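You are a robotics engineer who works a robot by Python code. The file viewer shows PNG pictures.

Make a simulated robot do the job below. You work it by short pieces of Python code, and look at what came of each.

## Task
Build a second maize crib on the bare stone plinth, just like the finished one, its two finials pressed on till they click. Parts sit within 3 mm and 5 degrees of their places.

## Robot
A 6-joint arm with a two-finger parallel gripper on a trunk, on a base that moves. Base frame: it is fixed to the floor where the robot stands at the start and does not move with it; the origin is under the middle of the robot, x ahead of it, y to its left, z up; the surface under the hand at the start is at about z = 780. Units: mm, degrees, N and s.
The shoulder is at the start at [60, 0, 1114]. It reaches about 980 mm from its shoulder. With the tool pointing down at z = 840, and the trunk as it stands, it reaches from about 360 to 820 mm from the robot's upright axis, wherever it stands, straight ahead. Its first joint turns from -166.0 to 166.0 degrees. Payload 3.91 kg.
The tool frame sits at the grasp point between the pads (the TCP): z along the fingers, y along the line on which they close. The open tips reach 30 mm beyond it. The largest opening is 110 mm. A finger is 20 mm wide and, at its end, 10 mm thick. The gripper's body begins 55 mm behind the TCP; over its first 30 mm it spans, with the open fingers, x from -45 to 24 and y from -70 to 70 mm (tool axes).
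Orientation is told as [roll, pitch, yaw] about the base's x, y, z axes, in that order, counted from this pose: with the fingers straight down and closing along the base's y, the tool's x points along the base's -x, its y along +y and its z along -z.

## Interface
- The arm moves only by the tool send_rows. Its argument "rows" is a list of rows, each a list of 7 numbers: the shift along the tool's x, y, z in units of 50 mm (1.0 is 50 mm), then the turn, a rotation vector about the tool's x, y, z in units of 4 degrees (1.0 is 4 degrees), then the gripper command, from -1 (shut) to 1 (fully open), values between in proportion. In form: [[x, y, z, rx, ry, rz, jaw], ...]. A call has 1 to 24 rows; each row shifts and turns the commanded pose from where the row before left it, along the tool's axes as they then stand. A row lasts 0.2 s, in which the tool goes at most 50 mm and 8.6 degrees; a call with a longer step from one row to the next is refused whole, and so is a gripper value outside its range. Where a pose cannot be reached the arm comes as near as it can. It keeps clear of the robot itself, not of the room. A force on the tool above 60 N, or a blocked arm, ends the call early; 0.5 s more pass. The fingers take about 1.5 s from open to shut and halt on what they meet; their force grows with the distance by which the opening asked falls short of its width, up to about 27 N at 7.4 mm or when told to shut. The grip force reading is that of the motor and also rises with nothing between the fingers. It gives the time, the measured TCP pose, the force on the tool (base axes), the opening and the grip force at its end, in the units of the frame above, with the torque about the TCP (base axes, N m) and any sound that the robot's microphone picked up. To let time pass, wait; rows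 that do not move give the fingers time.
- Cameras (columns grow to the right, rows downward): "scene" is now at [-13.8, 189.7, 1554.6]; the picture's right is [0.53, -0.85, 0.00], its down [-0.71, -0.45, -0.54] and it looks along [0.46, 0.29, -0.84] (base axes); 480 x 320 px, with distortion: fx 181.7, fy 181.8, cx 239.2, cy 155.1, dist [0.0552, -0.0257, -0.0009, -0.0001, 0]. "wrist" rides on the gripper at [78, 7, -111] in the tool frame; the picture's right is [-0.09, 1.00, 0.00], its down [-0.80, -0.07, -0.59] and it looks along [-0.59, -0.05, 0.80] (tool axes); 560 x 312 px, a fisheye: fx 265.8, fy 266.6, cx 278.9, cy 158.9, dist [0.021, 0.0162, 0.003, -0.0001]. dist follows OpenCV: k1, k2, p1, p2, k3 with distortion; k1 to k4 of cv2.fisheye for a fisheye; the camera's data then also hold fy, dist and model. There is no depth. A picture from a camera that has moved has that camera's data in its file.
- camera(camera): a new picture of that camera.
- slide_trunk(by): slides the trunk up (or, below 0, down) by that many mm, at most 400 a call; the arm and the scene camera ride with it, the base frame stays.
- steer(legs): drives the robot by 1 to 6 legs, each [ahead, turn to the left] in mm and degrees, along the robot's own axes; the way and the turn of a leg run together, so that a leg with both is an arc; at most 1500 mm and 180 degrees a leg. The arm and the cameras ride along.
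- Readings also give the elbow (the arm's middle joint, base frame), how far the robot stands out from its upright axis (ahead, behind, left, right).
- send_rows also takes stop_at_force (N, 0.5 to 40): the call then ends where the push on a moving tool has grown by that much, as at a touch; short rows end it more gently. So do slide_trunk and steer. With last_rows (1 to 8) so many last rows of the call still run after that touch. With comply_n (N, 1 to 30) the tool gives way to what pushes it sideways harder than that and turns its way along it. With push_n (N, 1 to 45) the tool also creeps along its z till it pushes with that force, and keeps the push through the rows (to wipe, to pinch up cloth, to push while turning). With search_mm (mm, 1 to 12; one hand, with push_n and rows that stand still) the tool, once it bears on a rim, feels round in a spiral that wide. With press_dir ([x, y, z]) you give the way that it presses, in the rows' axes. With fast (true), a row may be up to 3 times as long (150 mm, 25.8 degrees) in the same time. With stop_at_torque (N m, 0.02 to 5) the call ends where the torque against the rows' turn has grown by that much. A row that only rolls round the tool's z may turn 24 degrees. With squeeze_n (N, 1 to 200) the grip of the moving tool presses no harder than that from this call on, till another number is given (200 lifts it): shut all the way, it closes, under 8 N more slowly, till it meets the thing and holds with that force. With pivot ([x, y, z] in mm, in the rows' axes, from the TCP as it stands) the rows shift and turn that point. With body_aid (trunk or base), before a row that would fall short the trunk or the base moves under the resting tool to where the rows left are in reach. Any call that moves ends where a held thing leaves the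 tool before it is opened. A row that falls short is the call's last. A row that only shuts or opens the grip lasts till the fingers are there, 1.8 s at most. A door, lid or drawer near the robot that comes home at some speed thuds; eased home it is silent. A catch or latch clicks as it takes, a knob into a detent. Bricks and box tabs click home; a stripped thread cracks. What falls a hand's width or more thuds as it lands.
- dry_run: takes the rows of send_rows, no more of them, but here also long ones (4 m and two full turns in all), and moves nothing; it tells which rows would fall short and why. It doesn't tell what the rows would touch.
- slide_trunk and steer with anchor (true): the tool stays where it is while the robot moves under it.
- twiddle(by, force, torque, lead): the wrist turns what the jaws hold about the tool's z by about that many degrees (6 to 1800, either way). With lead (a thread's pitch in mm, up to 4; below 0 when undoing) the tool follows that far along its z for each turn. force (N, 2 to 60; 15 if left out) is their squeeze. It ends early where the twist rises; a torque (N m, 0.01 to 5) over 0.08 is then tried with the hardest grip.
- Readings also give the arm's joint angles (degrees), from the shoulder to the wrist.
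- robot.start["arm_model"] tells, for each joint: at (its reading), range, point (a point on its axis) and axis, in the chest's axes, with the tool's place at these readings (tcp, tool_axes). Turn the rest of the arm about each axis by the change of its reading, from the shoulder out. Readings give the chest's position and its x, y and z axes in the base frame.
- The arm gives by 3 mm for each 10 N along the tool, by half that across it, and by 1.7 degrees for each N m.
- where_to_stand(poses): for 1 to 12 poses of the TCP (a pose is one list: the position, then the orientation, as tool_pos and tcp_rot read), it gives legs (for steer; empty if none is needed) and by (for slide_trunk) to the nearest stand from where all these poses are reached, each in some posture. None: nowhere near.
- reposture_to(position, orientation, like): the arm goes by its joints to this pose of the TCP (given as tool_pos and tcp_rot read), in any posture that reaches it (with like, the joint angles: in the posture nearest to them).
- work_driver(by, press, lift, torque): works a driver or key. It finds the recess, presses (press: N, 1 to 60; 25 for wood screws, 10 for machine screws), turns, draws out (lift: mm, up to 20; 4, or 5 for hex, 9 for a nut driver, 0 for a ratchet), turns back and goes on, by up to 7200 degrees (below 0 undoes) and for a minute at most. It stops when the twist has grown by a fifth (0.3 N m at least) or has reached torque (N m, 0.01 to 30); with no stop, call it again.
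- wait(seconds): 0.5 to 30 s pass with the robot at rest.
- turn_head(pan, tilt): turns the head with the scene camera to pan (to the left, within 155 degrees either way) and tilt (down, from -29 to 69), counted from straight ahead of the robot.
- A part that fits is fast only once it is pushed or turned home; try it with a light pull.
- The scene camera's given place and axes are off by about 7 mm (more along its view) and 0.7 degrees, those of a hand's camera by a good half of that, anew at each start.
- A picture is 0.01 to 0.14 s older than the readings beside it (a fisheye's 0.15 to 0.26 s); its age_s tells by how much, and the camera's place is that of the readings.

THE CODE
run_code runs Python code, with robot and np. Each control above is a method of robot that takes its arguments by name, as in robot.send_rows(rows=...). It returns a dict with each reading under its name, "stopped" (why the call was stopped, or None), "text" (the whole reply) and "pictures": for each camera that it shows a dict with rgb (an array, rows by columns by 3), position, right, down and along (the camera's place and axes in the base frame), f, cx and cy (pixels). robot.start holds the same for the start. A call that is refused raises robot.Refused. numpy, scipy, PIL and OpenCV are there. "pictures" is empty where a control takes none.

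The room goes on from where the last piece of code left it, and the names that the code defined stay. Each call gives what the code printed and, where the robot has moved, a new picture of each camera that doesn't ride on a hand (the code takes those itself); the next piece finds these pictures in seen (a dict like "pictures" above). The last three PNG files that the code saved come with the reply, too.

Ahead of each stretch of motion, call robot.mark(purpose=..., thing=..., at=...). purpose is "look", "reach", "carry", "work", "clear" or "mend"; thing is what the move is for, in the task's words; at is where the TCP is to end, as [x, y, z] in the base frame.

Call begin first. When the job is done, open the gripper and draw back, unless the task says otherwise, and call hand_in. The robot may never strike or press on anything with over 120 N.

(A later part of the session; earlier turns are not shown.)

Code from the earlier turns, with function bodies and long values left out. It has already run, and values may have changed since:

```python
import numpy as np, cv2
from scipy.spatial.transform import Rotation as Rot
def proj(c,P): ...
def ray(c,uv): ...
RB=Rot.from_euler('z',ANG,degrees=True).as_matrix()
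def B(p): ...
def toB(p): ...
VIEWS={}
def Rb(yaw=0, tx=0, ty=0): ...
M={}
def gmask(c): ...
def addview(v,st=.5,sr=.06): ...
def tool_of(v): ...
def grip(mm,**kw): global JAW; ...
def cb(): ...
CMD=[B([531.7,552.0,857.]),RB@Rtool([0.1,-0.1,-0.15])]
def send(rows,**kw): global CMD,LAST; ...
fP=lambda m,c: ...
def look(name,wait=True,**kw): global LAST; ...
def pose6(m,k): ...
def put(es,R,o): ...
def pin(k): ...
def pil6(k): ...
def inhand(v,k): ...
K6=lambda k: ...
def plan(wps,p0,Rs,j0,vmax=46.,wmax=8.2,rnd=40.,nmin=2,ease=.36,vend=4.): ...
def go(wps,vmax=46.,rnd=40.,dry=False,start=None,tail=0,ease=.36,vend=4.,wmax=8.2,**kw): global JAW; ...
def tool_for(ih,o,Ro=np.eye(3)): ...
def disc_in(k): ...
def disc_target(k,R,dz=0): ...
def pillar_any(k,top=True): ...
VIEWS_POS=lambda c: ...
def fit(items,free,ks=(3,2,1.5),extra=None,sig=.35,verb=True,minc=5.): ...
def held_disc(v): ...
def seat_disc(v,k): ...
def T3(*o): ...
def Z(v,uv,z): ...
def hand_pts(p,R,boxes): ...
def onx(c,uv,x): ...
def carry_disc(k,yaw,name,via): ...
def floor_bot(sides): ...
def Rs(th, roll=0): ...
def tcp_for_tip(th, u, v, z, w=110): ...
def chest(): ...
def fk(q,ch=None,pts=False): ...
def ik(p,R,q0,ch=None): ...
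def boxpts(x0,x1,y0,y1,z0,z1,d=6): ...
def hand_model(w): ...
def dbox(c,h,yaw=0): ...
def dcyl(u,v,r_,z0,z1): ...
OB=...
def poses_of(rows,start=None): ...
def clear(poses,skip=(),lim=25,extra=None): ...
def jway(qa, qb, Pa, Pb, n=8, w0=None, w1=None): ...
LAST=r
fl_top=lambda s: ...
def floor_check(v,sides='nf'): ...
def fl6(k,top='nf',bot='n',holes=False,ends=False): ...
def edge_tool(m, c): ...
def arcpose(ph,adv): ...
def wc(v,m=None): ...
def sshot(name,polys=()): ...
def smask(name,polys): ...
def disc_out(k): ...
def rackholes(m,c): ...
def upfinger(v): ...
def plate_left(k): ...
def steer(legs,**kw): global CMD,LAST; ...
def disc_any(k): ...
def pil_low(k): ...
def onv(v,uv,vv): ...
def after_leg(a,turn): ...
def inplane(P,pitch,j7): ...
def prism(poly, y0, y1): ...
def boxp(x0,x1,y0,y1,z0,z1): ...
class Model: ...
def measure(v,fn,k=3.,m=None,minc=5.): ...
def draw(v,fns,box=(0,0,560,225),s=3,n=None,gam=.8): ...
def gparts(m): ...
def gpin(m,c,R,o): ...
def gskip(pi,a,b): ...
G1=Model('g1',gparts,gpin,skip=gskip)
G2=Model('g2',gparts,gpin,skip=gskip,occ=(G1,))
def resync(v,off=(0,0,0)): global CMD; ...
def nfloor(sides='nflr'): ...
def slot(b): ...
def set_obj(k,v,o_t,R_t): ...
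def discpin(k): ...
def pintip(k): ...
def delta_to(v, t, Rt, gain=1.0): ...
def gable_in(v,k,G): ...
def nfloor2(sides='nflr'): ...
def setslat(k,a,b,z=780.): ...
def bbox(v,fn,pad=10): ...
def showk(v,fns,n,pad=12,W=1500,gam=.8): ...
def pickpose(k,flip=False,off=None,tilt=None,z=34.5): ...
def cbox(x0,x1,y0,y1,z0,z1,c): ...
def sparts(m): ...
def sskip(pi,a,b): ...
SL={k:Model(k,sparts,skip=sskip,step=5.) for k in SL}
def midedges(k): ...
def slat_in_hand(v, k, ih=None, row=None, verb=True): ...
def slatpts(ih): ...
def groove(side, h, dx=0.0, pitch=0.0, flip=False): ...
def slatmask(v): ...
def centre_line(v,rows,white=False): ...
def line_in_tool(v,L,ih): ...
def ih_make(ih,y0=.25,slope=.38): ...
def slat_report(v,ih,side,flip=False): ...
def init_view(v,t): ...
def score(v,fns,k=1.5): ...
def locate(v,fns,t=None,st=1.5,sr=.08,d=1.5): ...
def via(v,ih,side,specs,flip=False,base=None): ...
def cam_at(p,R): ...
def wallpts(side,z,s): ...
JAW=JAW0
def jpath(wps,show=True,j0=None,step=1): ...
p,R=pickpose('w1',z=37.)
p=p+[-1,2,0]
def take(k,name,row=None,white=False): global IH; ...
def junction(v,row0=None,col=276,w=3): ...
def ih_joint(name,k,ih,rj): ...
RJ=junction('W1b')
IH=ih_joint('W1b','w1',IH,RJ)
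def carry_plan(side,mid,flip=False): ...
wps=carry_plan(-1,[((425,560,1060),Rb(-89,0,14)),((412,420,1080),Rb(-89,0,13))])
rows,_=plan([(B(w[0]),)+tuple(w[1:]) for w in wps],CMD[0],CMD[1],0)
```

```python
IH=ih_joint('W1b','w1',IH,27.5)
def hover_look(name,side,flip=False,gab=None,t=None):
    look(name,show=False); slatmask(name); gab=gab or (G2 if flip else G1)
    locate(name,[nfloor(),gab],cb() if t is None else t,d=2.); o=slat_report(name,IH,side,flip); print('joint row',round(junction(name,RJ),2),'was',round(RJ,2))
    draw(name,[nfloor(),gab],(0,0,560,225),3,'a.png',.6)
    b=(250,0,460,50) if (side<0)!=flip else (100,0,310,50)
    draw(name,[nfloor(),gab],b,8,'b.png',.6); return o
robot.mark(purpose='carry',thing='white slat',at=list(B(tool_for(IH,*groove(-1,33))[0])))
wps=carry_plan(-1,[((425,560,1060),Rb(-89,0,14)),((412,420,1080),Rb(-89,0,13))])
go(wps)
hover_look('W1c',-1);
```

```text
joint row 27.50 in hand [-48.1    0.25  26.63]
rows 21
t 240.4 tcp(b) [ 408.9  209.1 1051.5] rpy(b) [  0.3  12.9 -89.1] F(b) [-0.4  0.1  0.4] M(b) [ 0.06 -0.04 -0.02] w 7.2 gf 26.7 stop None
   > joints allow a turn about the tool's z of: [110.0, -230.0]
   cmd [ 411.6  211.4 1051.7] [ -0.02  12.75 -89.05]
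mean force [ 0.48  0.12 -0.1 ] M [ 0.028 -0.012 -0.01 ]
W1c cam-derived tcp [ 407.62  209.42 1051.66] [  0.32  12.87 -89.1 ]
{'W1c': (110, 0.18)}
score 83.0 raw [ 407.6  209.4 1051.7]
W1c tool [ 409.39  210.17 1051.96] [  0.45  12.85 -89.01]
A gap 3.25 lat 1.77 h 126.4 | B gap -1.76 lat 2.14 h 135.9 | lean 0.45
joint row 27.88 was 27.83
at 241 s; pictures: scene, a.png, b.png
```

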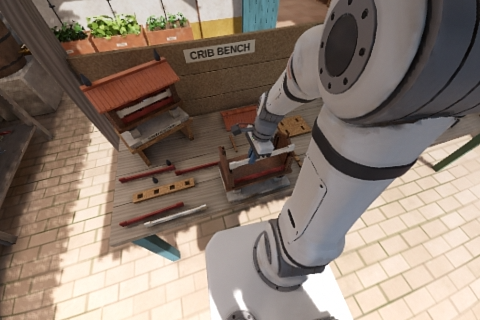

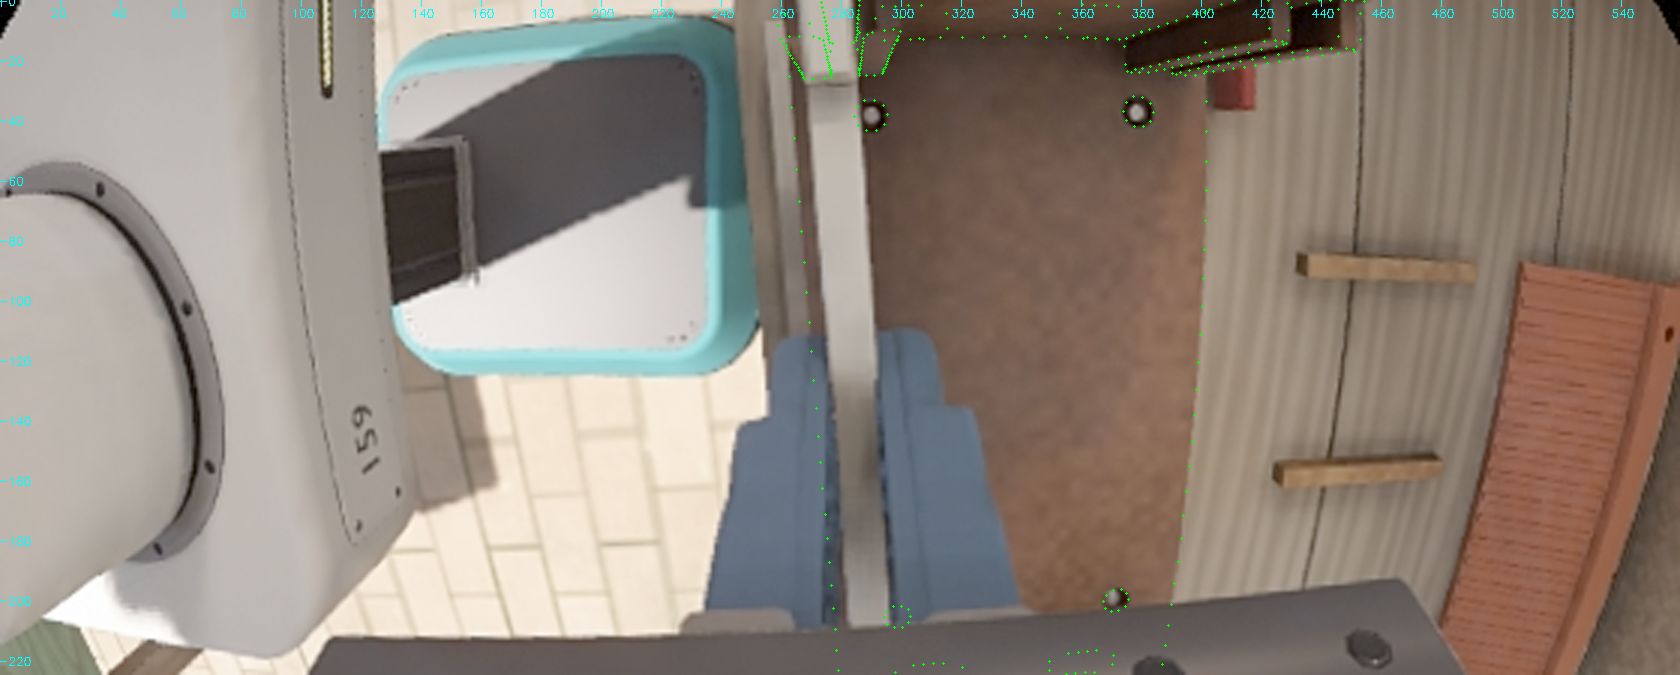

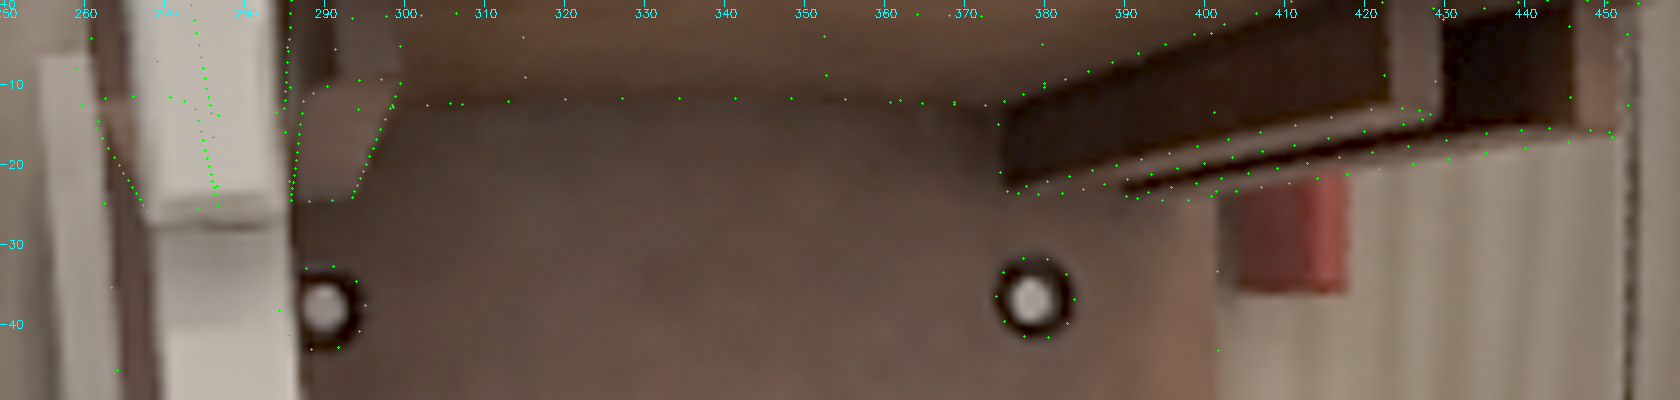

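```python
line_in_tool('W1c',centre_line('W1c',[45,55,65,75,85,95,105,115,122,182,190,198],True),IH)
def insert(v,side,hend,name,flip=False):
    W=via(v,IH,side,[(128.5,-1.6,2.3),(119,-1.4,2.3),(117,.8,2.3),(110,.8,1.),(100,.2,0),(88,0,0),(hend-3,0,0)],flip)
    rows,_=plan([(B(w[0]),)+tuple(w[1:]) for w in W[:5]],CMD[0],CMD[1],0,vmax=3.3,rnd=1.5,ease=1,vend=3.3)
    r2_,_=plan([(B(w[0]),)+tuple(w[1:]) for w in W[5:]],B(W[4][0]),W[4][1],0,vmax=6 if hend<20 else 5,rnd=1.5,ease=1,vend=5)
    rows=rows+r2_; print(len(rows)); r=send(rows,stop_at_force=3.5)
    look(name,show=False); slatmask(name); print('joint row',round(junction(name,RJ),2),'was',round(RJ,2))
    gab=G2 if flip else G1
    locate(name,[nfloor(),gab],toB(tool_of(v)[0])+cb()-C0); o=slat_report(name,IH,side,flip)
    draw(name,[nfloor(),gab],(0,0,560,225),3,'a.png',.6); return o
C0=cb(); insert('W1c',-1,33,'W1d');
```

```text
y at centre 0.05, slope deg 0.32 res [-0.06 -0.04 -0.1  -0.04  0.03 -0.03  0.09  0.14  0.18 -0.05 -0.22  0.1 ] x [91. 87. 82. 77. 72. 67. 62. 57. 53. 20. 15. 10.]
25
t 247.0 tcp(b) [411.3 211.1 956.6] rpy(b) [ -0.1  15.2 -89.2] F(b) [0.7 0.  0.4] M(b) [ 0.02 -0.02 -0.05] w 7.2 gf 26.6 stop stopped in row 1: the force on the tool changed by as much as was asked; the commanded pose now lies on the row's line, as far along as the tool got
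   > joints allow a turn about the tool's z of: [120.0, -220.0]
   > stopped in row 1: the force on the tool changed by as much as was asked; the commanded pose now lies on the row's line, as far along as the tool got
   cmd [413.8 212.5 956.6] [ -0.47  14.95 -89.08]
mean force [ 0.25 -0.43  1.6 ] M [-0.022 -0.001 -0.02 ]
W1d cam-derived tcp [409.68 210.86 957.57] [ -0.1   15.16 -89.18]
joint row 27.86 was 27.83
{'W1d': (89, 0.23)}
score 64.2 raw [409.7 210.9 957.6]
W1d tool [411.56 210.76 958.32] [ -0.05  15.14 -89.19]
A gap 1.10 lat -0.13 h 36.1 | B gap 0.20 lat 0.42 h 35.7 | lean -0.05
at 247 s; pictures: scene, a.png
```

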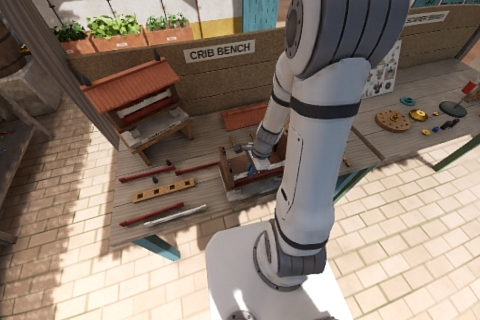

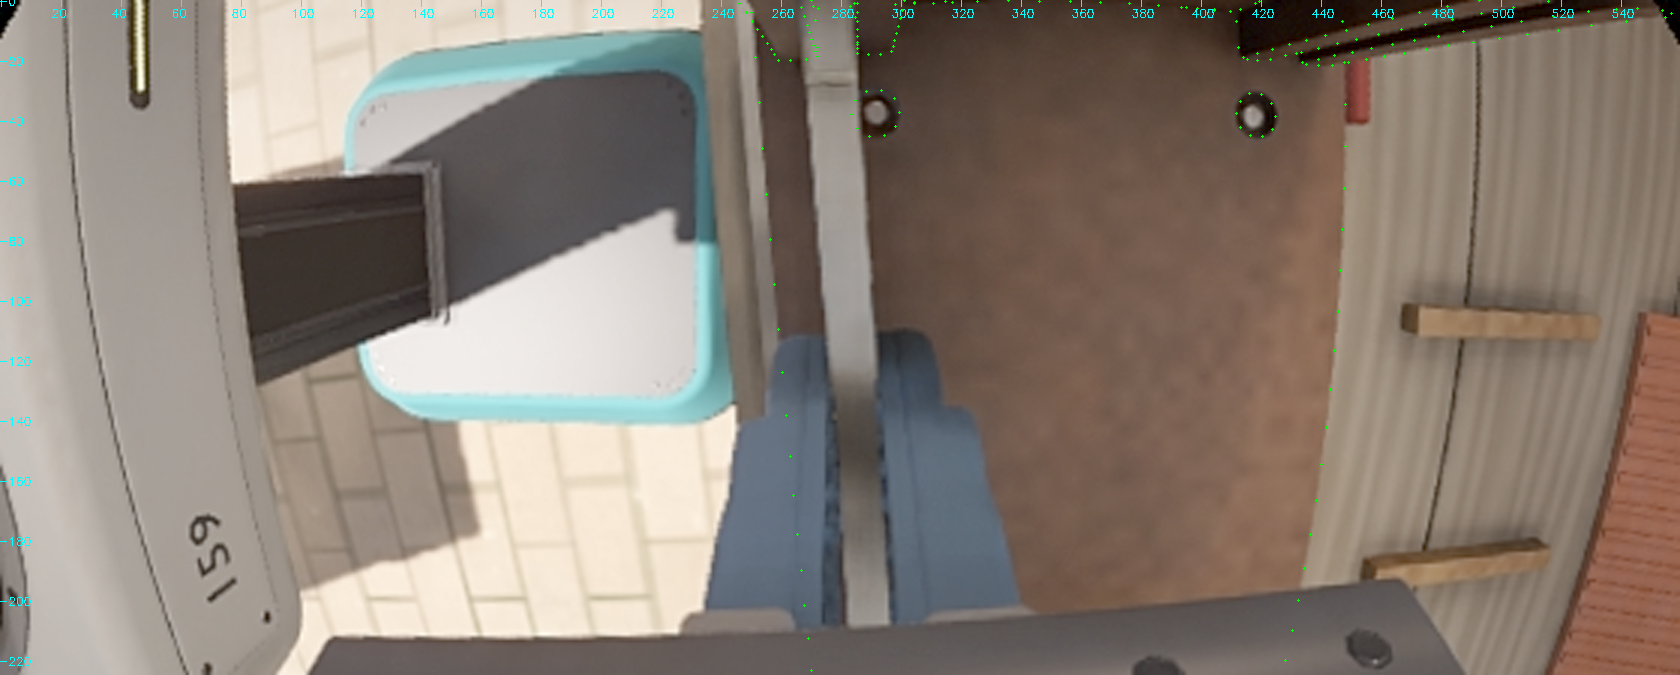

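```python
M['sH']=34.; M['sn']=6.5
OB['sF']=dbox(groove(-1,34)[0],(4,125,34),M['N_a'])
def insert(v,side,hend,name,flip=False):
    C0=cb()
    W=via(v,IH,side,[(129,-1.6,2.3),(120,-1.4,2.3),(118,.8,2.3),(111,.8,1.),(101,.2,0),(90,0,0),(hend-1.5,0,0)],flip)
    rows,_=plan([(B(w[0]),)+tuple(w[1:]) for w in W[:5]],CMD[0],CMD[1],0,vmax=3.6,rnd=1.5,ease=1,vend=3.3)
    r2_,_=plan([(B(w[0]),)+tuple(w[1:]) for w in W[5:]],B(W[4][0]),W[4][1],0,vmax=max(5,(101-hend+1.5)/(23.5-len(rows))),rnd=1.5,ease=1,vend=5)
    rows=rows+r2_; print(len(rows)); r=send(rows,stop_at_force=3.5)
    look(name,show=False); slatmask(name); print('joint row',round(junction(name,RJ),2),'was',round(RJ,2))
    gab=G2 if flip else G1
    locate(name,[nfloor(),gab],toB(tool_of(v)[0])+cb()-C0); o=slat_report(name,IH,side,flip)
    draw(name,[nfloor(),gab],(0,0,560,225),3,'a.png',.6); return o
def rows_of(wps,j=None): return plan([(B(w[0]),)+tuple(w[1:]) for w in wps],CMD[0],CMD[1],JAW if j is None else j)[0]
p,R=pickpose('r4',z=36.5); print(p)
c0=cb()
wps=[(c0+[0,0,115],CMD[1],26),((414,350,1080),Rb(-88,0,15),26),((420,600,1030),R,25),(p+[0,0,90],R,25),(p,R,25)]
rows=rows_of(wps,26); clear(poses_of(rows)); print(len(rows)); o=jpath(wps,show=False); print(o.min(0).round(0),o.max(0).round(0))
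robot.mark(purpose='clear',thing='white slat',at=list(B(c0+[0,0,115])))
grip(26)
robot.mark(purpose='reach',thing='red slat',at=list(B(p)))
go(wps)
look('R4a',show=False); draw('R4a',[SL['r4']],n='a.png');
```

```text
[423.99225403 675.93404714 816.5       ]
[((4.9, 22), ('tips', 'table')), ((5.4, 22), ('fingers', 'w2')), ((7.4, 0), ('tips', 'sF')), ((8.5, 22), ('fingers', 'r4')), ((8.5, 22), ('tips', 'r4')), ((10.3, 22), ('tips', 'w2')), ((16.5, 0), ('fingers', 'sF'))]
23
[-56.  -2. 107.  20.  15.  51.   0.] [  7.  50. 142.  41.  48. 116.   0.]
t 248.4 tcp(b) [411.3 211.1 956.4] rpy(b) [ -0.1  15.2 -89.2] F(b) [ 0.3 -0.6  0. ] M(b) [ 0.02 -0.01  0.02] w 25.7 gf 0.0 stop None
   > mean force: [0.32, 0.01, 0.7]
   > joints allow a turn about the tool's z of: [120.0, -220.0]
   cmd [413.8 212.5 956.6] [ -0.47  14.95 -89.08]
rows 23
t 253.3 tcp(b) [424.8 675.3 818.4] rpy(b) [  0.  15. -87.] F(b) [ 0.5 -0.2  0.7] M(b) [-0.04  0.02 -0.01] w 25.7 gf 0.1 stop None
   > joints allow a turn about the tool's z of: [70.0, -270.0]
   cmd [424.  675.9 816.5] [  0.    15.   -86.97]
mean force [0.25 0.33 0.9 ] M [0.03 0.02 0.03]
R4a cam-derived tcp [422.52 676.39 817.95] [  0.08  15.03 -86.94]
at 254 s; pictures: scene, a.png
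```

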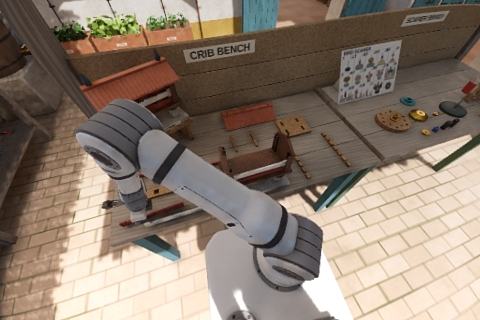

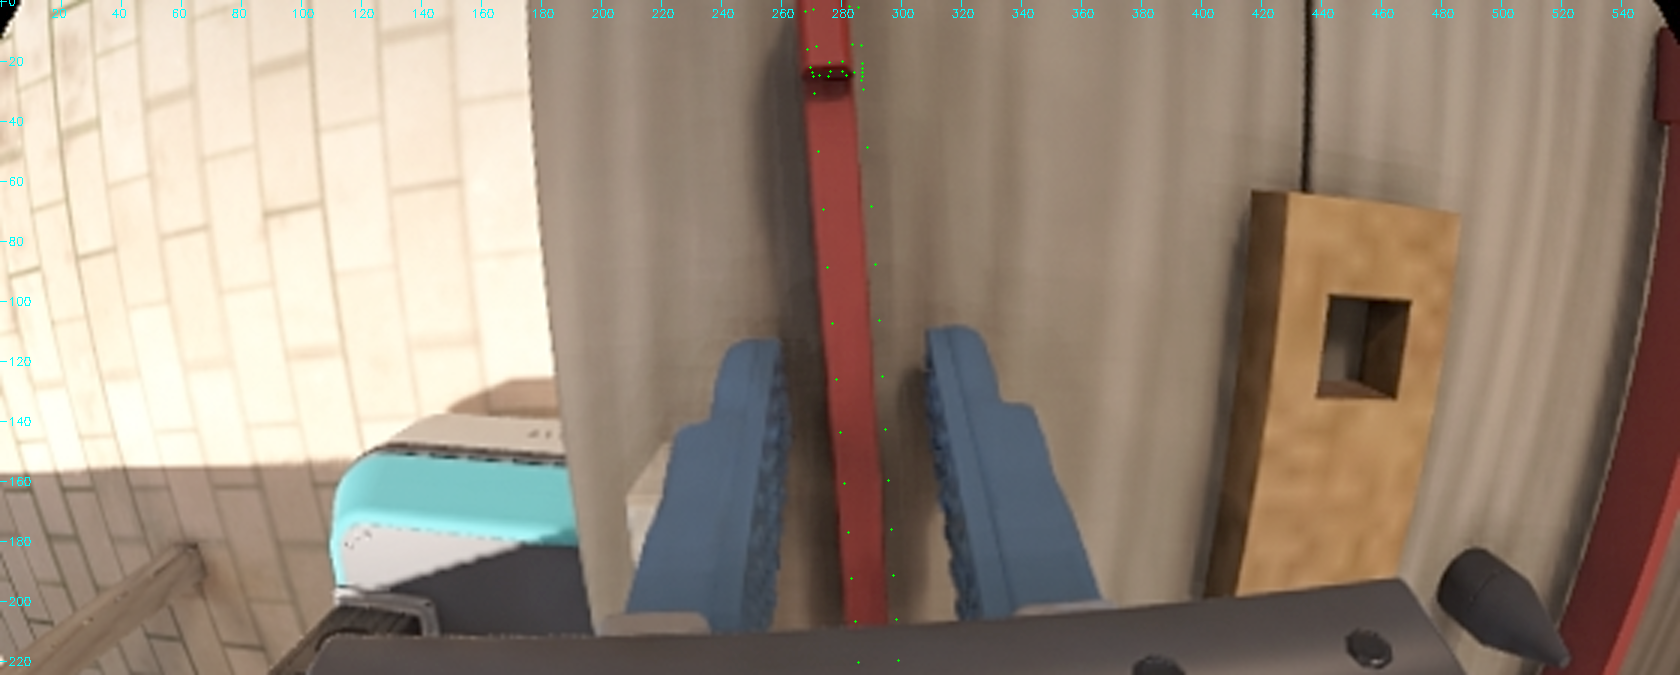

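```python
RJ=take('r4','R4b')
wps=carry_plan(-1,[((416,570,1060),Rb(-88,0,14)),((412,420,1080),Rb(-89,0,13))])
rows=rows_of(wps); clear(poses_of(rows),extra=slatpts(IH)); print(len(rows))
```

```text
t 254.8 tcp(b) [423.9 674.8 818.1] rpy(b) [  0.1  15.  -87. ] F(b) [0.4 0.  0.7] M(b) [ 0.03 -0.03  0.  ] w 7.0 gf 27.1 stop None
   > mean force: [0.1, -0.09, 0.02]
   > joints allow a turn about the tool's z of: [70.0, -270.0]
   cmd [424.  675.9 816.5] [  0.    15.   -86.97]
mean force [-0.26 -0.87 -0.7 ] M [ 0.007 -0.035 -0.02 ]
R4b cam-derived tcp [421.77 676.45 818.16] [  0.16  15.   -86.81]
joint row 22.20 in hand [-45.55   0.25  26.42] [179.9  -15.01   0.39]
y at centre 0.07, slope deg 0.27 res [-0.03 -0.02 -0.08  0.   -0.02  0.04 -0.04  0.08  0.17 -0.11  0.02 -0.02] x [89. 84. 79. 75. 70. 65. 60. 55. 51. 19. 14.  9.]
[((6.0, 20), ('held', 'g1')), ((13.0, 0), ('held', 'table')), ((14.4, 20), ('held', 'g2')), ((18.7, 0), ('tips', 'table')), ((21.0, 20), ('held', 'g1postN')), ((22.6, 0), ('fingers', 'w2')), ((22.8, 0), ('tips', 'w2'))]
21
at 255 s; pictures: scene, b.png
```

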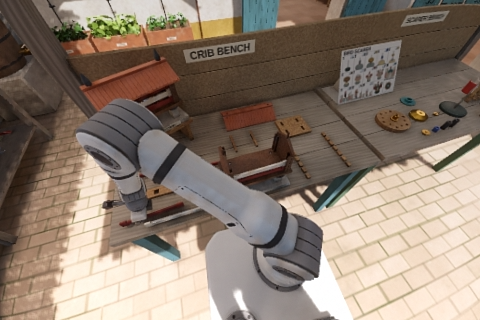

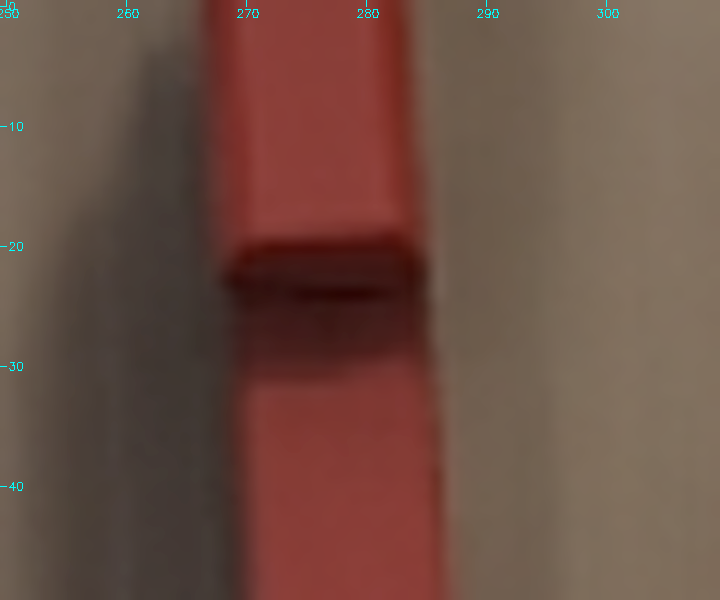

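```python
RJ=23.8; IH=ih_joint('R4b','r4',IH,RJ)
def carry_plan(side,mid,flip=False,bias=(1.8,1.2,0)):
    ph,Rh=tool_for(IH,*groove(side,131,-1.4,2.3,flip)); c0=cb(); ph=ph+bias
    return [(c0+[0,0,70],CMD[1])]+mid+[(ph+[0,0,22],Rh),(ph,Rh)]
robot.mark(purpose='carry',thing='red slat',at=list(B(tool_for(IH,*groove(-1,68))[0])))
wps=carry_plan(-1,[((416,570,1060),Rb(-88,0,14)),((412,420,1080),Rb(-89,0,13))])
go(wps)
hover_look('R4c',-1,t=cb()-[1.8,1.2,0]);
```

```text
joint row 23.80 in hand [-46.3    0.25  26.22]
rows 21
t 259.9 tcp(b) [ 411.5  208.  1050.5] rpy(b) [  0.1  12.9 -89.2] F(b) [-1.  -0.  -0.6] M(b) [0.01 0.01 0.02] w 7.0 gf 27.3 stop None
   > joints allow a turn about the tool's z of: [110.0, -230.0]
   cmd [ 413.4  210.9 1050.9] [ -0.02  12.71 -89.05]
mean force [-0.44  0.51 -0.6 ] M [ 0.005 -0.013  0.01 ]
R4c cam-derived tcp [ 408.87  210.28 1049.87] [ -0.04  12.82 -89.19]
{'R4c': (116, 0.23)}
score 80.5 raw [ 408.9  210.3 1049.9]
R4c tool [ 411.58  209.71 1050.08] [  0.09  12.79 -89.09]
A gap 2.11 lat -0.15 h 125.3 | B gap -0.62 lat 0.15 h 134.9 | lean 0.10
joint row 24.09 was 23.8
at 260 s; pictures: scene, a.png, b.png
```

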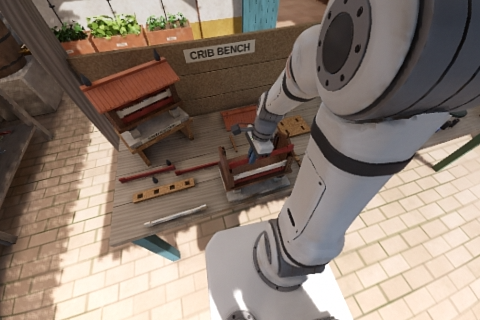

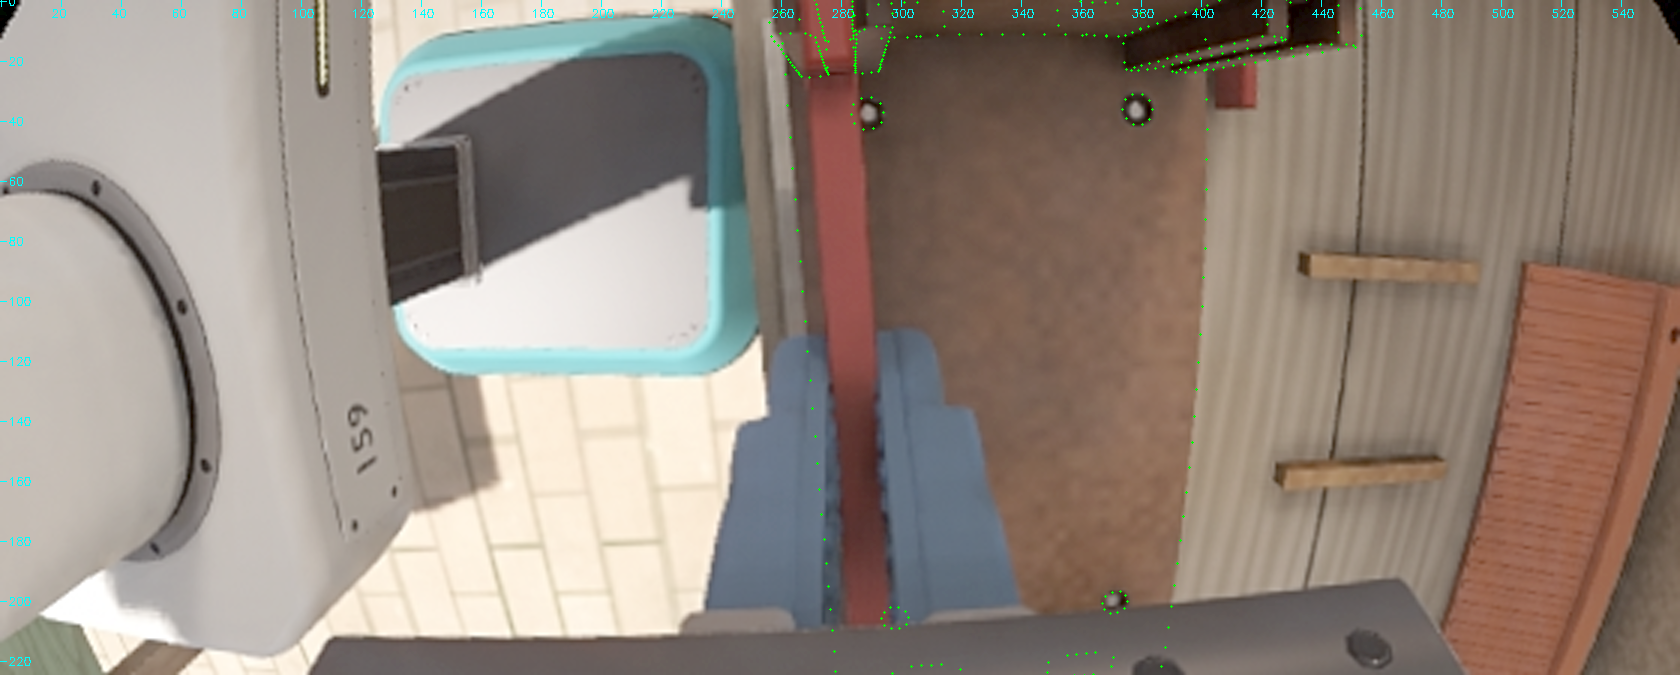

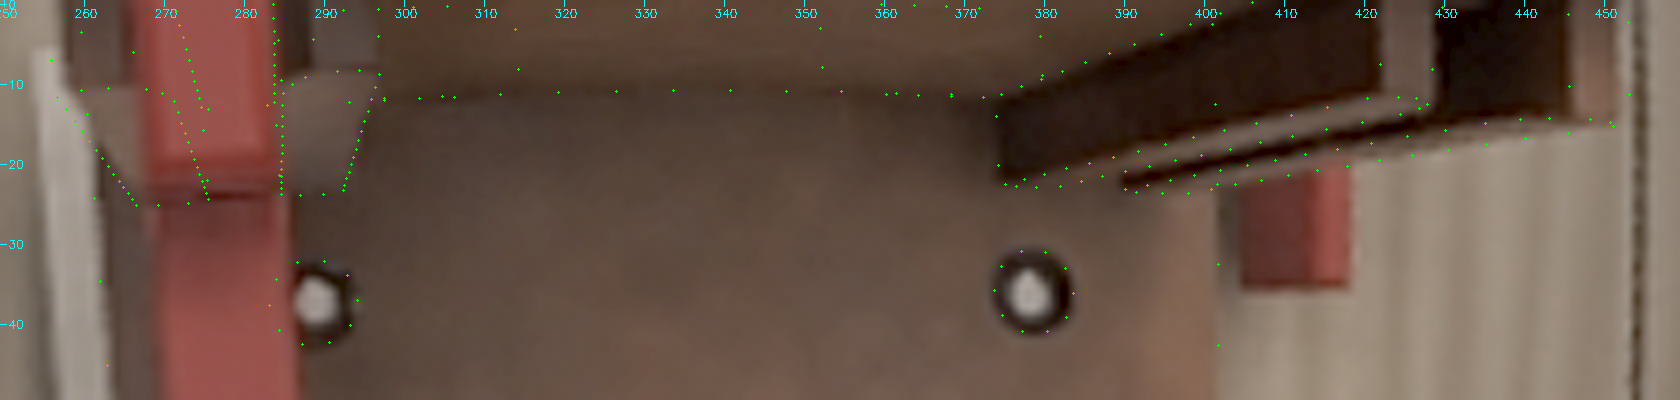

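```python
insert('R4c',-1,68,'R4d');
OB['sF']=dbox(groove(-1,51)[0],(4,125,51),M['N_a'])
p,R=pickpose('r2',z=36.5); print(p)
c0=cb()
wps=[(c0+[0,0,85],CMD[1],26),((470,330,1120),Rb(-89,0,15),26),((590,435,1040),R,26),(p+[0,0,90],R,26),(p,R,26)]
rows=rows_of(wps,26); clear(poses_of(rows)); print(len(rows)); o=jpath(wps,show=False); print(o.min(0).round(0),o.max(0).round(0))
```

```text
15
t 264.1 tcp(b) [411.9 209.9 991.2] rpy(b) [  0.2  15.1 -89.1] F(b) [ 0.2 -0.7  2. ] M(b) [ 0.04  0.03 -0.04] w 7.0 gf 27.3 stop stopped in row 15: the force on the tool changed by as much as was asked; the commanded pose now lies on the row's line, as far along as the tool got
   > joints allow a turn about the tool's z of: [120.0, -220.0]
   > stopped in row 15: the force on the tool changed by as much as was asked; the commanded pose now lies on the row's line, as far along as the tool got
   cmd [413.4 210.9 991.2] [ -0.11  14.93 -89.01]
mean force [-0.05 -0.63  1.1 ] M [ 0.028 -0.012 -0.04 ]
R4d cam-derived tcp [409.11 211.51 991.07] [  0.21  14.98 -89.16]
joint row 24.08 was 23.8
{'R4d': (115, 0.26)}
score 73.6 raw [409.1 211.5 991.1]
R4d tool [411.04 209.82 991.96] [  0.29  15.17 -89.06]
A gap 0.38 lat 0.24 h 70.7 | B gap 0.92 lat 0.63 h 70.0 | lean 0.28
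[597.77218994 442.58267872 816.5       ]
[((4.9, 20), ('tips', 'table')), ((7.7, 0), ('tips', 'sF')), ((9.0, 20), ('fingers', 'r2')), ((9.0, 20), ('tips', 'r2')), ((17.0, 0), ('fingers', 'sF')), ((19.8, 18), ('tips', 'rack')), ((22.2, 4), ('tips', 'g1pin')), ((24.8, 20), ('fingers', 'rack'))]
21
[-24.  -1. 105.  19.  24.  56.   0.] [  7.  51. 141.  38.  51.  93.   0.]
at 265 s; pictures: scene, a.png
```

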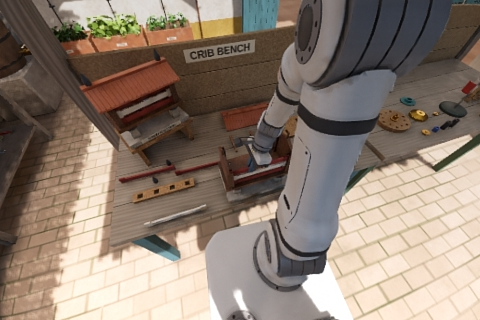

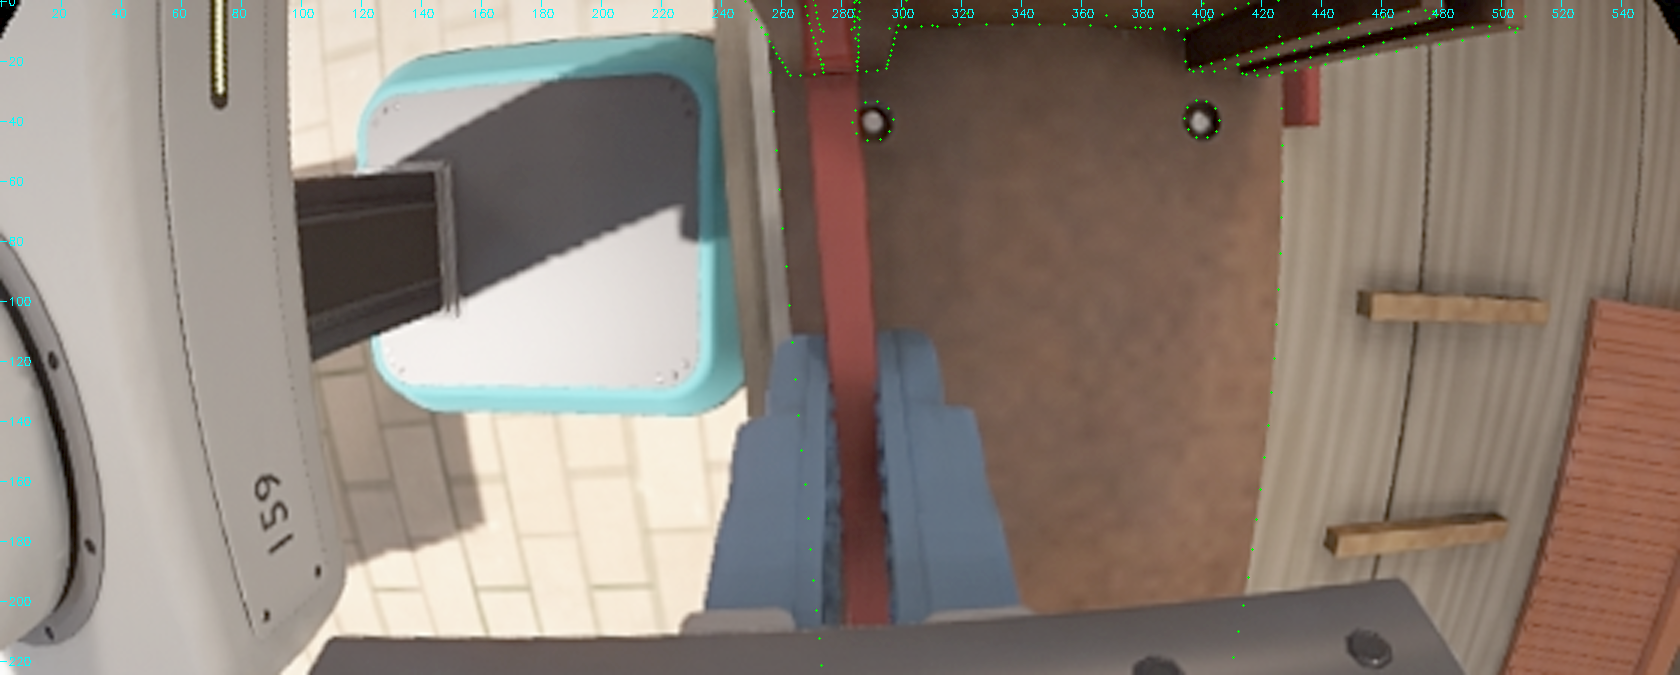

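```python
robot.mark(purpose='clear',thing='red slat',at=list(B(c0+[0,0,85])))
grip(26)
robot.mark(purpose='reach',thing='red slat',at=list(B(p)))
go(wps)
look('R2a',show=False); draw('R2a',[SL['r2']],n='a.png');
```

```text
t 265.4 tcp(b) [412. 210. 991.] rpy(b) [  0.2  15.1 -89.1] F(b) [ 0.2 -0.3  0.4] M(b) [-0.03  0.01 -0.01] w 25.9 gf 0.0 stop None
   > mean force: [-0.08, 0.01, -0.06]
   > joints allow a turn about the tool's z of: [120.0, -220.0]
   cmd [413.4 210.9 991.2] [ -0.11  14.93 -89.01]
rows 21
t 269.9 tcp(b) [596.7 441.8 817.8] rpy(b) [  0.3  15.3 -90.3] F(b) [ 0.6 -0.2 -0.4] M(b) [ 0.01 -0.02  0.  ] w 25.9 gf 0.0 stop None
   > joints allow a turn about the tool's z of: [100.0, -240.0]
   cmd [597.8 442.6 816.5] [  0.    15.   -90.36]
mean force [ 0.7 -0.4  0.2] M [ 0.004  0.009 -0.05 ]
R2a cam-derived tcp [594.94 442.6  817.66] [  0.3   15.35 -90.23]
at 270 s; pictures: scene, a.png
```

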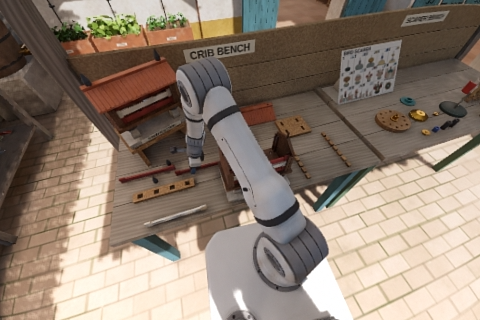

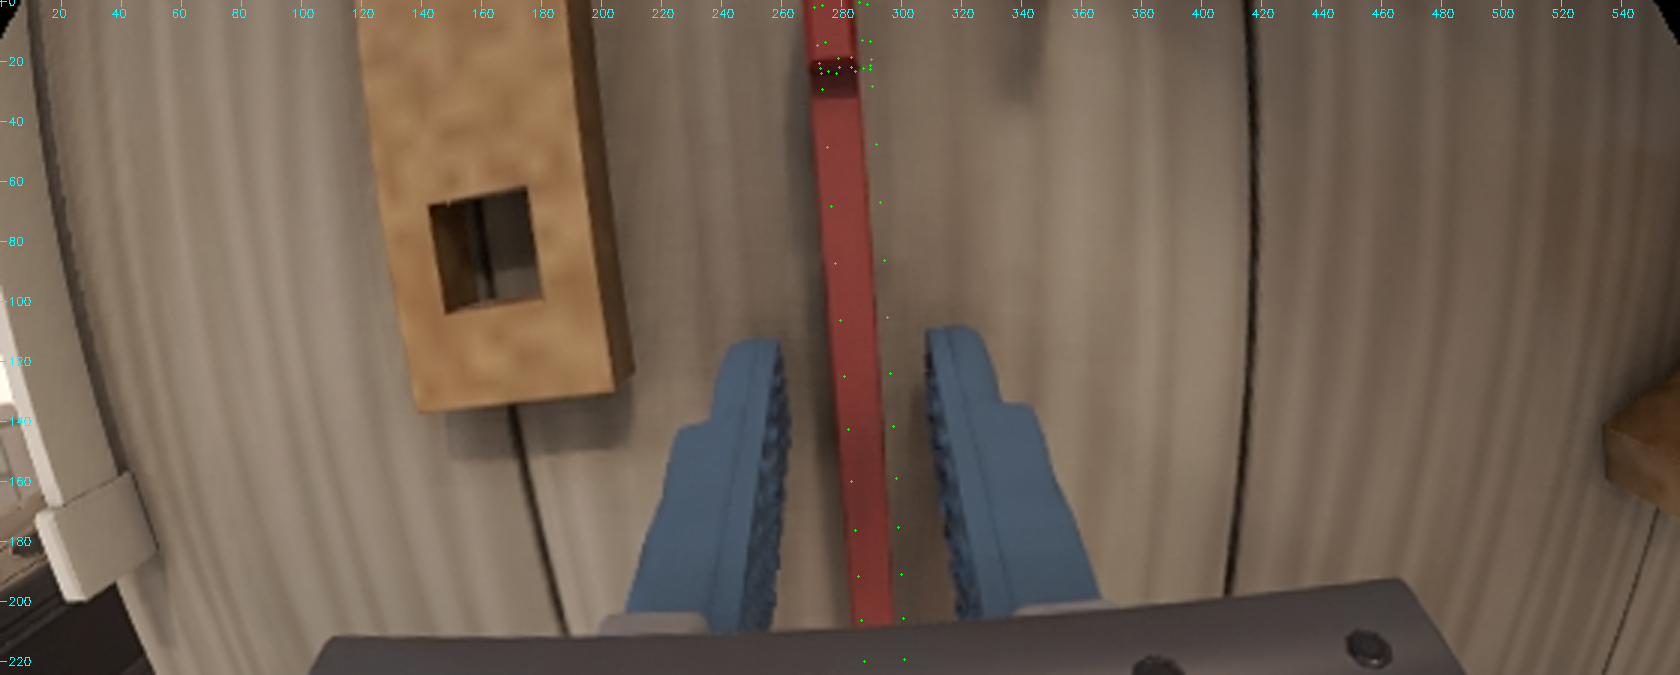

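```python
RJ=take('r2','R2b')
wps=carry_plan(1,[((590,400,1030),Rb(-90,0,14)),((560,290,1085),Rb(-89,0,13))])
rows=rows_of(wps); clear(poses_of(rows),extra=slatpts(IH)); print(len(rows))
pe,Re=tool_for(IH,*groove(1,0)); clear([(B(pe),Re,28)])
```

```text
t 271.2 tcp(b) [596.9 441.8 818.1] rpy(b) [  0.3  15.3 -90.3] F(b) [1.  0.4 0. ] M(b) [-0.04  0.01 -0.02] w 6.8 gf 27.4 stop None
   > mean force: [-0.01, 0.12, 0.03]
   > joints allow a turn about the tool's z of: [100.0, -240.0]
   cmd [597.8 442.6 816.5] [  0.    15.   -90.36]
mean force [0.06 0.41 0.  ] M [0.017 0.015 0.   ]
R2b cam-derived tcp [595.13 442.64 817.45] [  0.28  15.37 -90.24]
joint row 21.81 in hand [-45.4    0.25  26.07] [179.9  -15.37   0.39]
y at centre 0.04, slope deg 0.26 res [-0.05 -0.09 -0.1  -0.02 -0.    0.04  0.06  0.15  0.18 -0.16  0.06 -0.08] x [89. 84. 79. 74. 70. 65. 60. 55. 51. 18. 14.  9.]
[((6.6, 16), ('held', 'g1')), ((12.5, 0), ('held', 'table')), ((15.3, 16), ('held', 'g2')), ((18.7, 0), ('tips', 'table')), ((21.0, 16), ('held', 'g1postF'))]
17
[((5.8, 0), ('tips', 'floor'))]
at 272 s; pictures: scene, b.png
```

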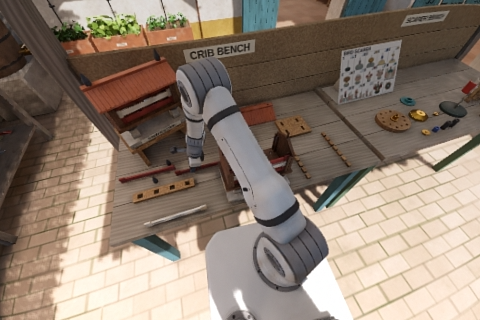

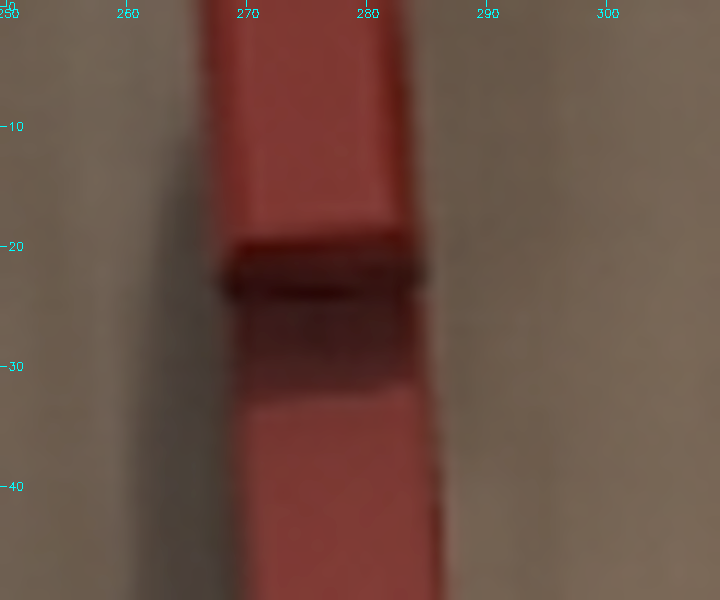

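```python
RJ=23.7; IH=ih_joint('R2b','r2',IH,RJ)
WALL={-1:103}
def slatmask(v):
    m=gmask(VIEWS[v]).astype(np.uint8)
    cv2.fillPoly(m,[np.array([[265,0],[286,0],[297,208],[278,208]])],1)
    c=wc(v); cp=toB(c['position']); w=np.zeros_like(m)
    for side,h in WALL.items():
        o,R=groove(side,0)
        if abs(cp[0]-o[0])<40: continue
        for x in np.arange(-112,112,8.):
            P=np.array([o+R@[x+dx,dy,z] for dx in(0,8) for dy in(-5,5) for z in(0,h+1)]); q=proj(c,P@RB.T)
            if np.abs(q).max()<1500: cv2.fillConvexPoly(w,cv2.convexHull(q.round().astype(np.int32)),1)
    VIEWS[v]['mask']=(m|cv2.dilate(w,np.ones((5,5))))>0
robot.mark(purpose='carry',thing='red slat',at=list(B(tool_for(IH,*groove(1,0))[0])))
wps=carry_plan(1,[((590,400,1030),Rb(-90,0,14)),((560,290,1085),Rb(-89,0,13))],bias=(1.2,.5,0))
go(wps)
hover_look('R2c',1,t=cb()-[1.2,.5,0]);
```

```text
joint row 23.70 in hand [-46.28   0.25  25.83]
rows 17
t 275.5 tcp(b) [ 522.3  209.  1052.3] rpy(b) [  0.2  13.4 -89.1] F(b) [-0.3  0.3 -0.9] M(b) [-0.01  0.01  0.  ] w 6.8 gf 27.1 stop None
   > joints allow a turn about the tool's z of: [100.0, -240.0]
   cmd [ 524.   211.2 1050.8] [ -0.02  13.07 -89.05]
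mean force [ 0.02 -0.98 -0.8 ] M [ 0.    0.   -0.02]
R2c cam-derived tcp [ 520.69  209.75 1052.37] [  0.21  13.23 -89.19]
{'R2c': (90, 0.33)}
score 39.9 raw [ 520.7  209.8 1052.4]
R2c tool [ 522.58  208.94 1051.31] [  0.23  13.26 -89.19]
A gap 3.77 lat -0.24 h 126.8 | B gap -2.29 lat 0.69 h 136.0 | lean 0.23
joint row 24.1 was 23.7
at 276 s; pictures: scene, a.png, b.png
```

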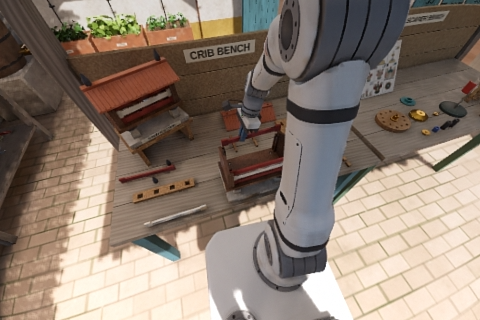

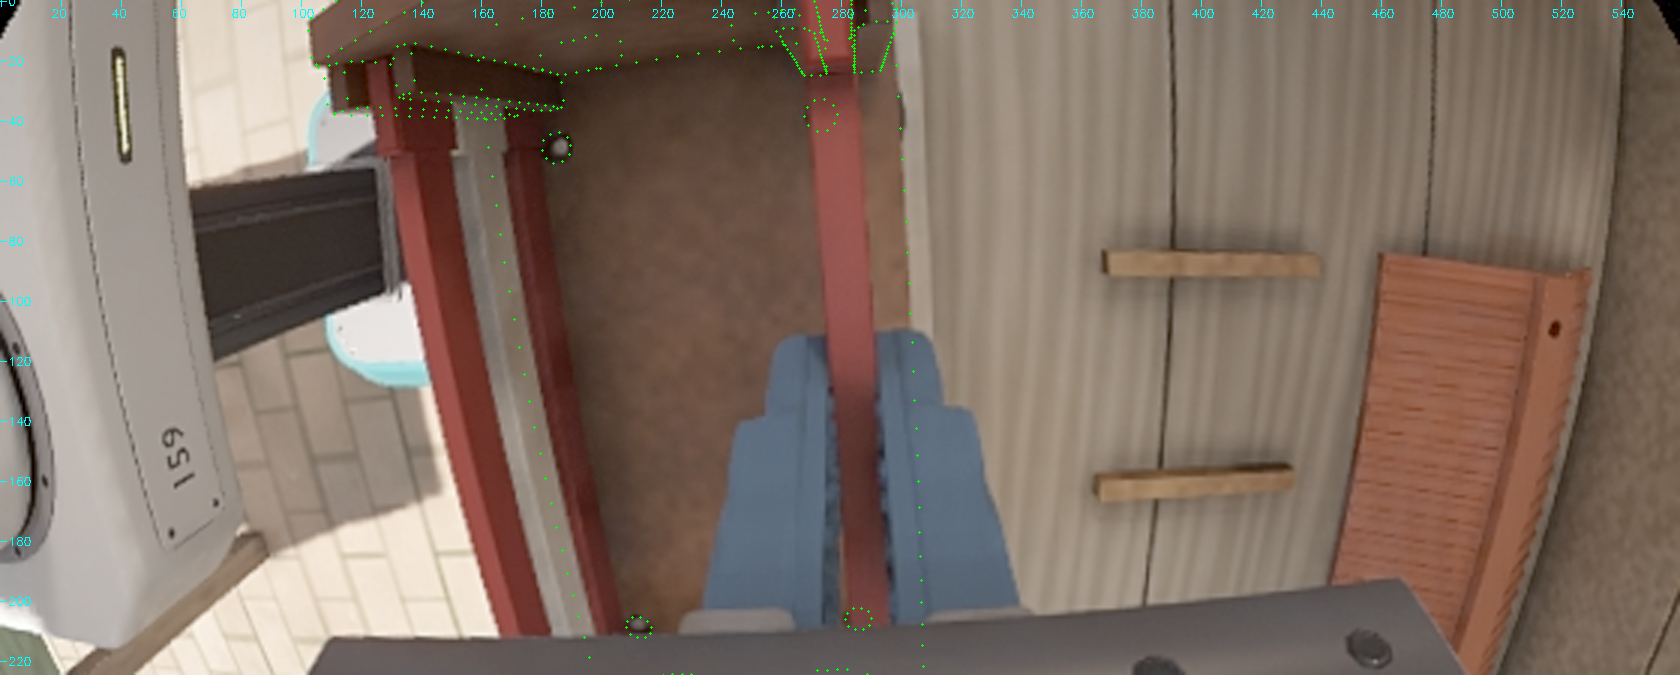

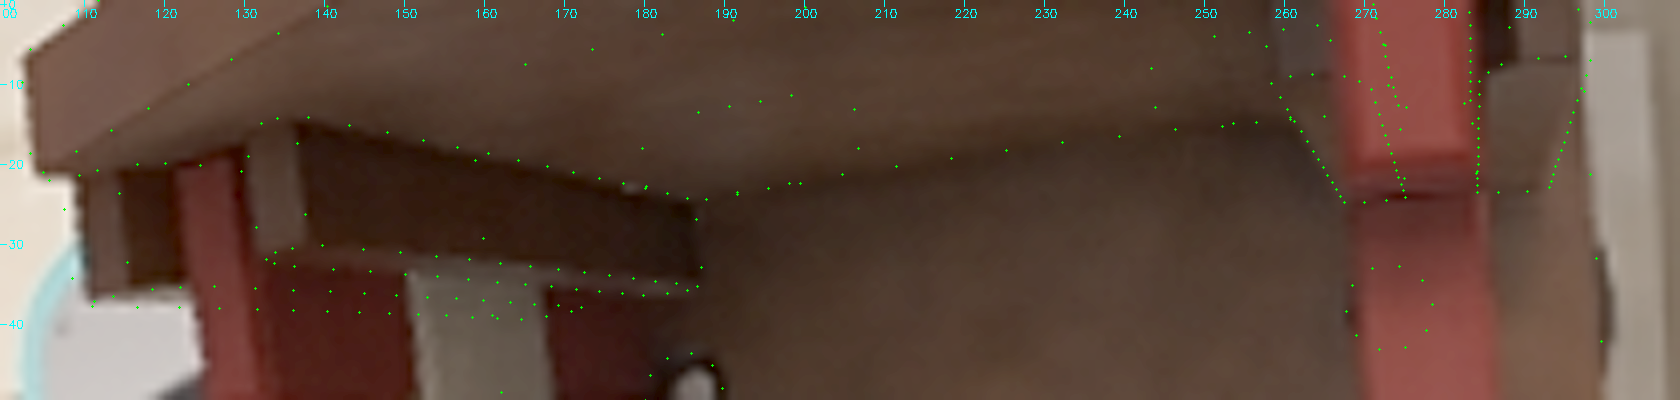

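```python
insert('R2c',1,0,'R2d');
OB['sB']=dbox(groove(1,17)[0],(4,125,17),M['N_a'])
p,R=pickpose('w2',z=36.5); print(p)
c0=cb()
wps=[(c0+[0,0,155],CMD[1],26),((515,340,1090),Rb(-89,0,15),26),((420,540,1030),R,26),(p+[0,0,90],R,26),(p,R,26)]
rows=rows_of(wps,26); clear(poses_of(rows)); print(len(rows)); o=jpath(wps,show=False); print(o.min(0).round(0),o.max(0).round(0))
```

```text
24
t 281.7 tcp(b) [521.1 211.1 945.6] rpy(b) [ -0.   15.4 -89.1] F(b) [ 1.4 -1.3 -0.1] M(b) [ 0.02 -0.03 -0.03] w 6.8 gf 26.8 stop stopped in row 21: the force on the tool changed by as much as was asked; the commanded pose now lies on the row's line, as far along as the tool got
   > joints allow a turn about the tool's z of: [110.0, -220.0]
   > stopped in row 21: the force on the tool changed by as much as was asked; the commanded pose now lies on the row's line, as far along as the tool got
   cmd [524.2 212.9 945.6] [ -0.24  15.17 -88.9 ]
mean force [1.81 0.43 0.2 ] M [-0.002 -0.032  0.02 ]
R2d cam-derived tcp [518.65 212.8  947.37] [ -0.02  15.39 -89.33]
joint row 23.98 was 23.7
{'R2d': (21, 0.25)}
score 10.7 raw [518.6 212.8 947.4]
R2d tool [522.39 208.93 945.26] [  0.    15.36 -89.36]
A gap 2.35 lat -0.06 h 23.9 | B gap -1.05 lat 1.32 h 24.0 | lean 0.00
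[387.56252315 582.07214206 816.5       ]
[((4.9, 22), ('tips', 'table')), ((9.0, 22), ('fingers', 'w2')), ((9.0, 22), ('tips', 'w2')), ((12.7, 0), ('tips', 'sB'))]
23
[-53.  10. 119.  19.  10.  46.   0.] [  4.  45. 127.  92.  54. 110.   0.]
at 282 s; pictures: scene, a.png
```

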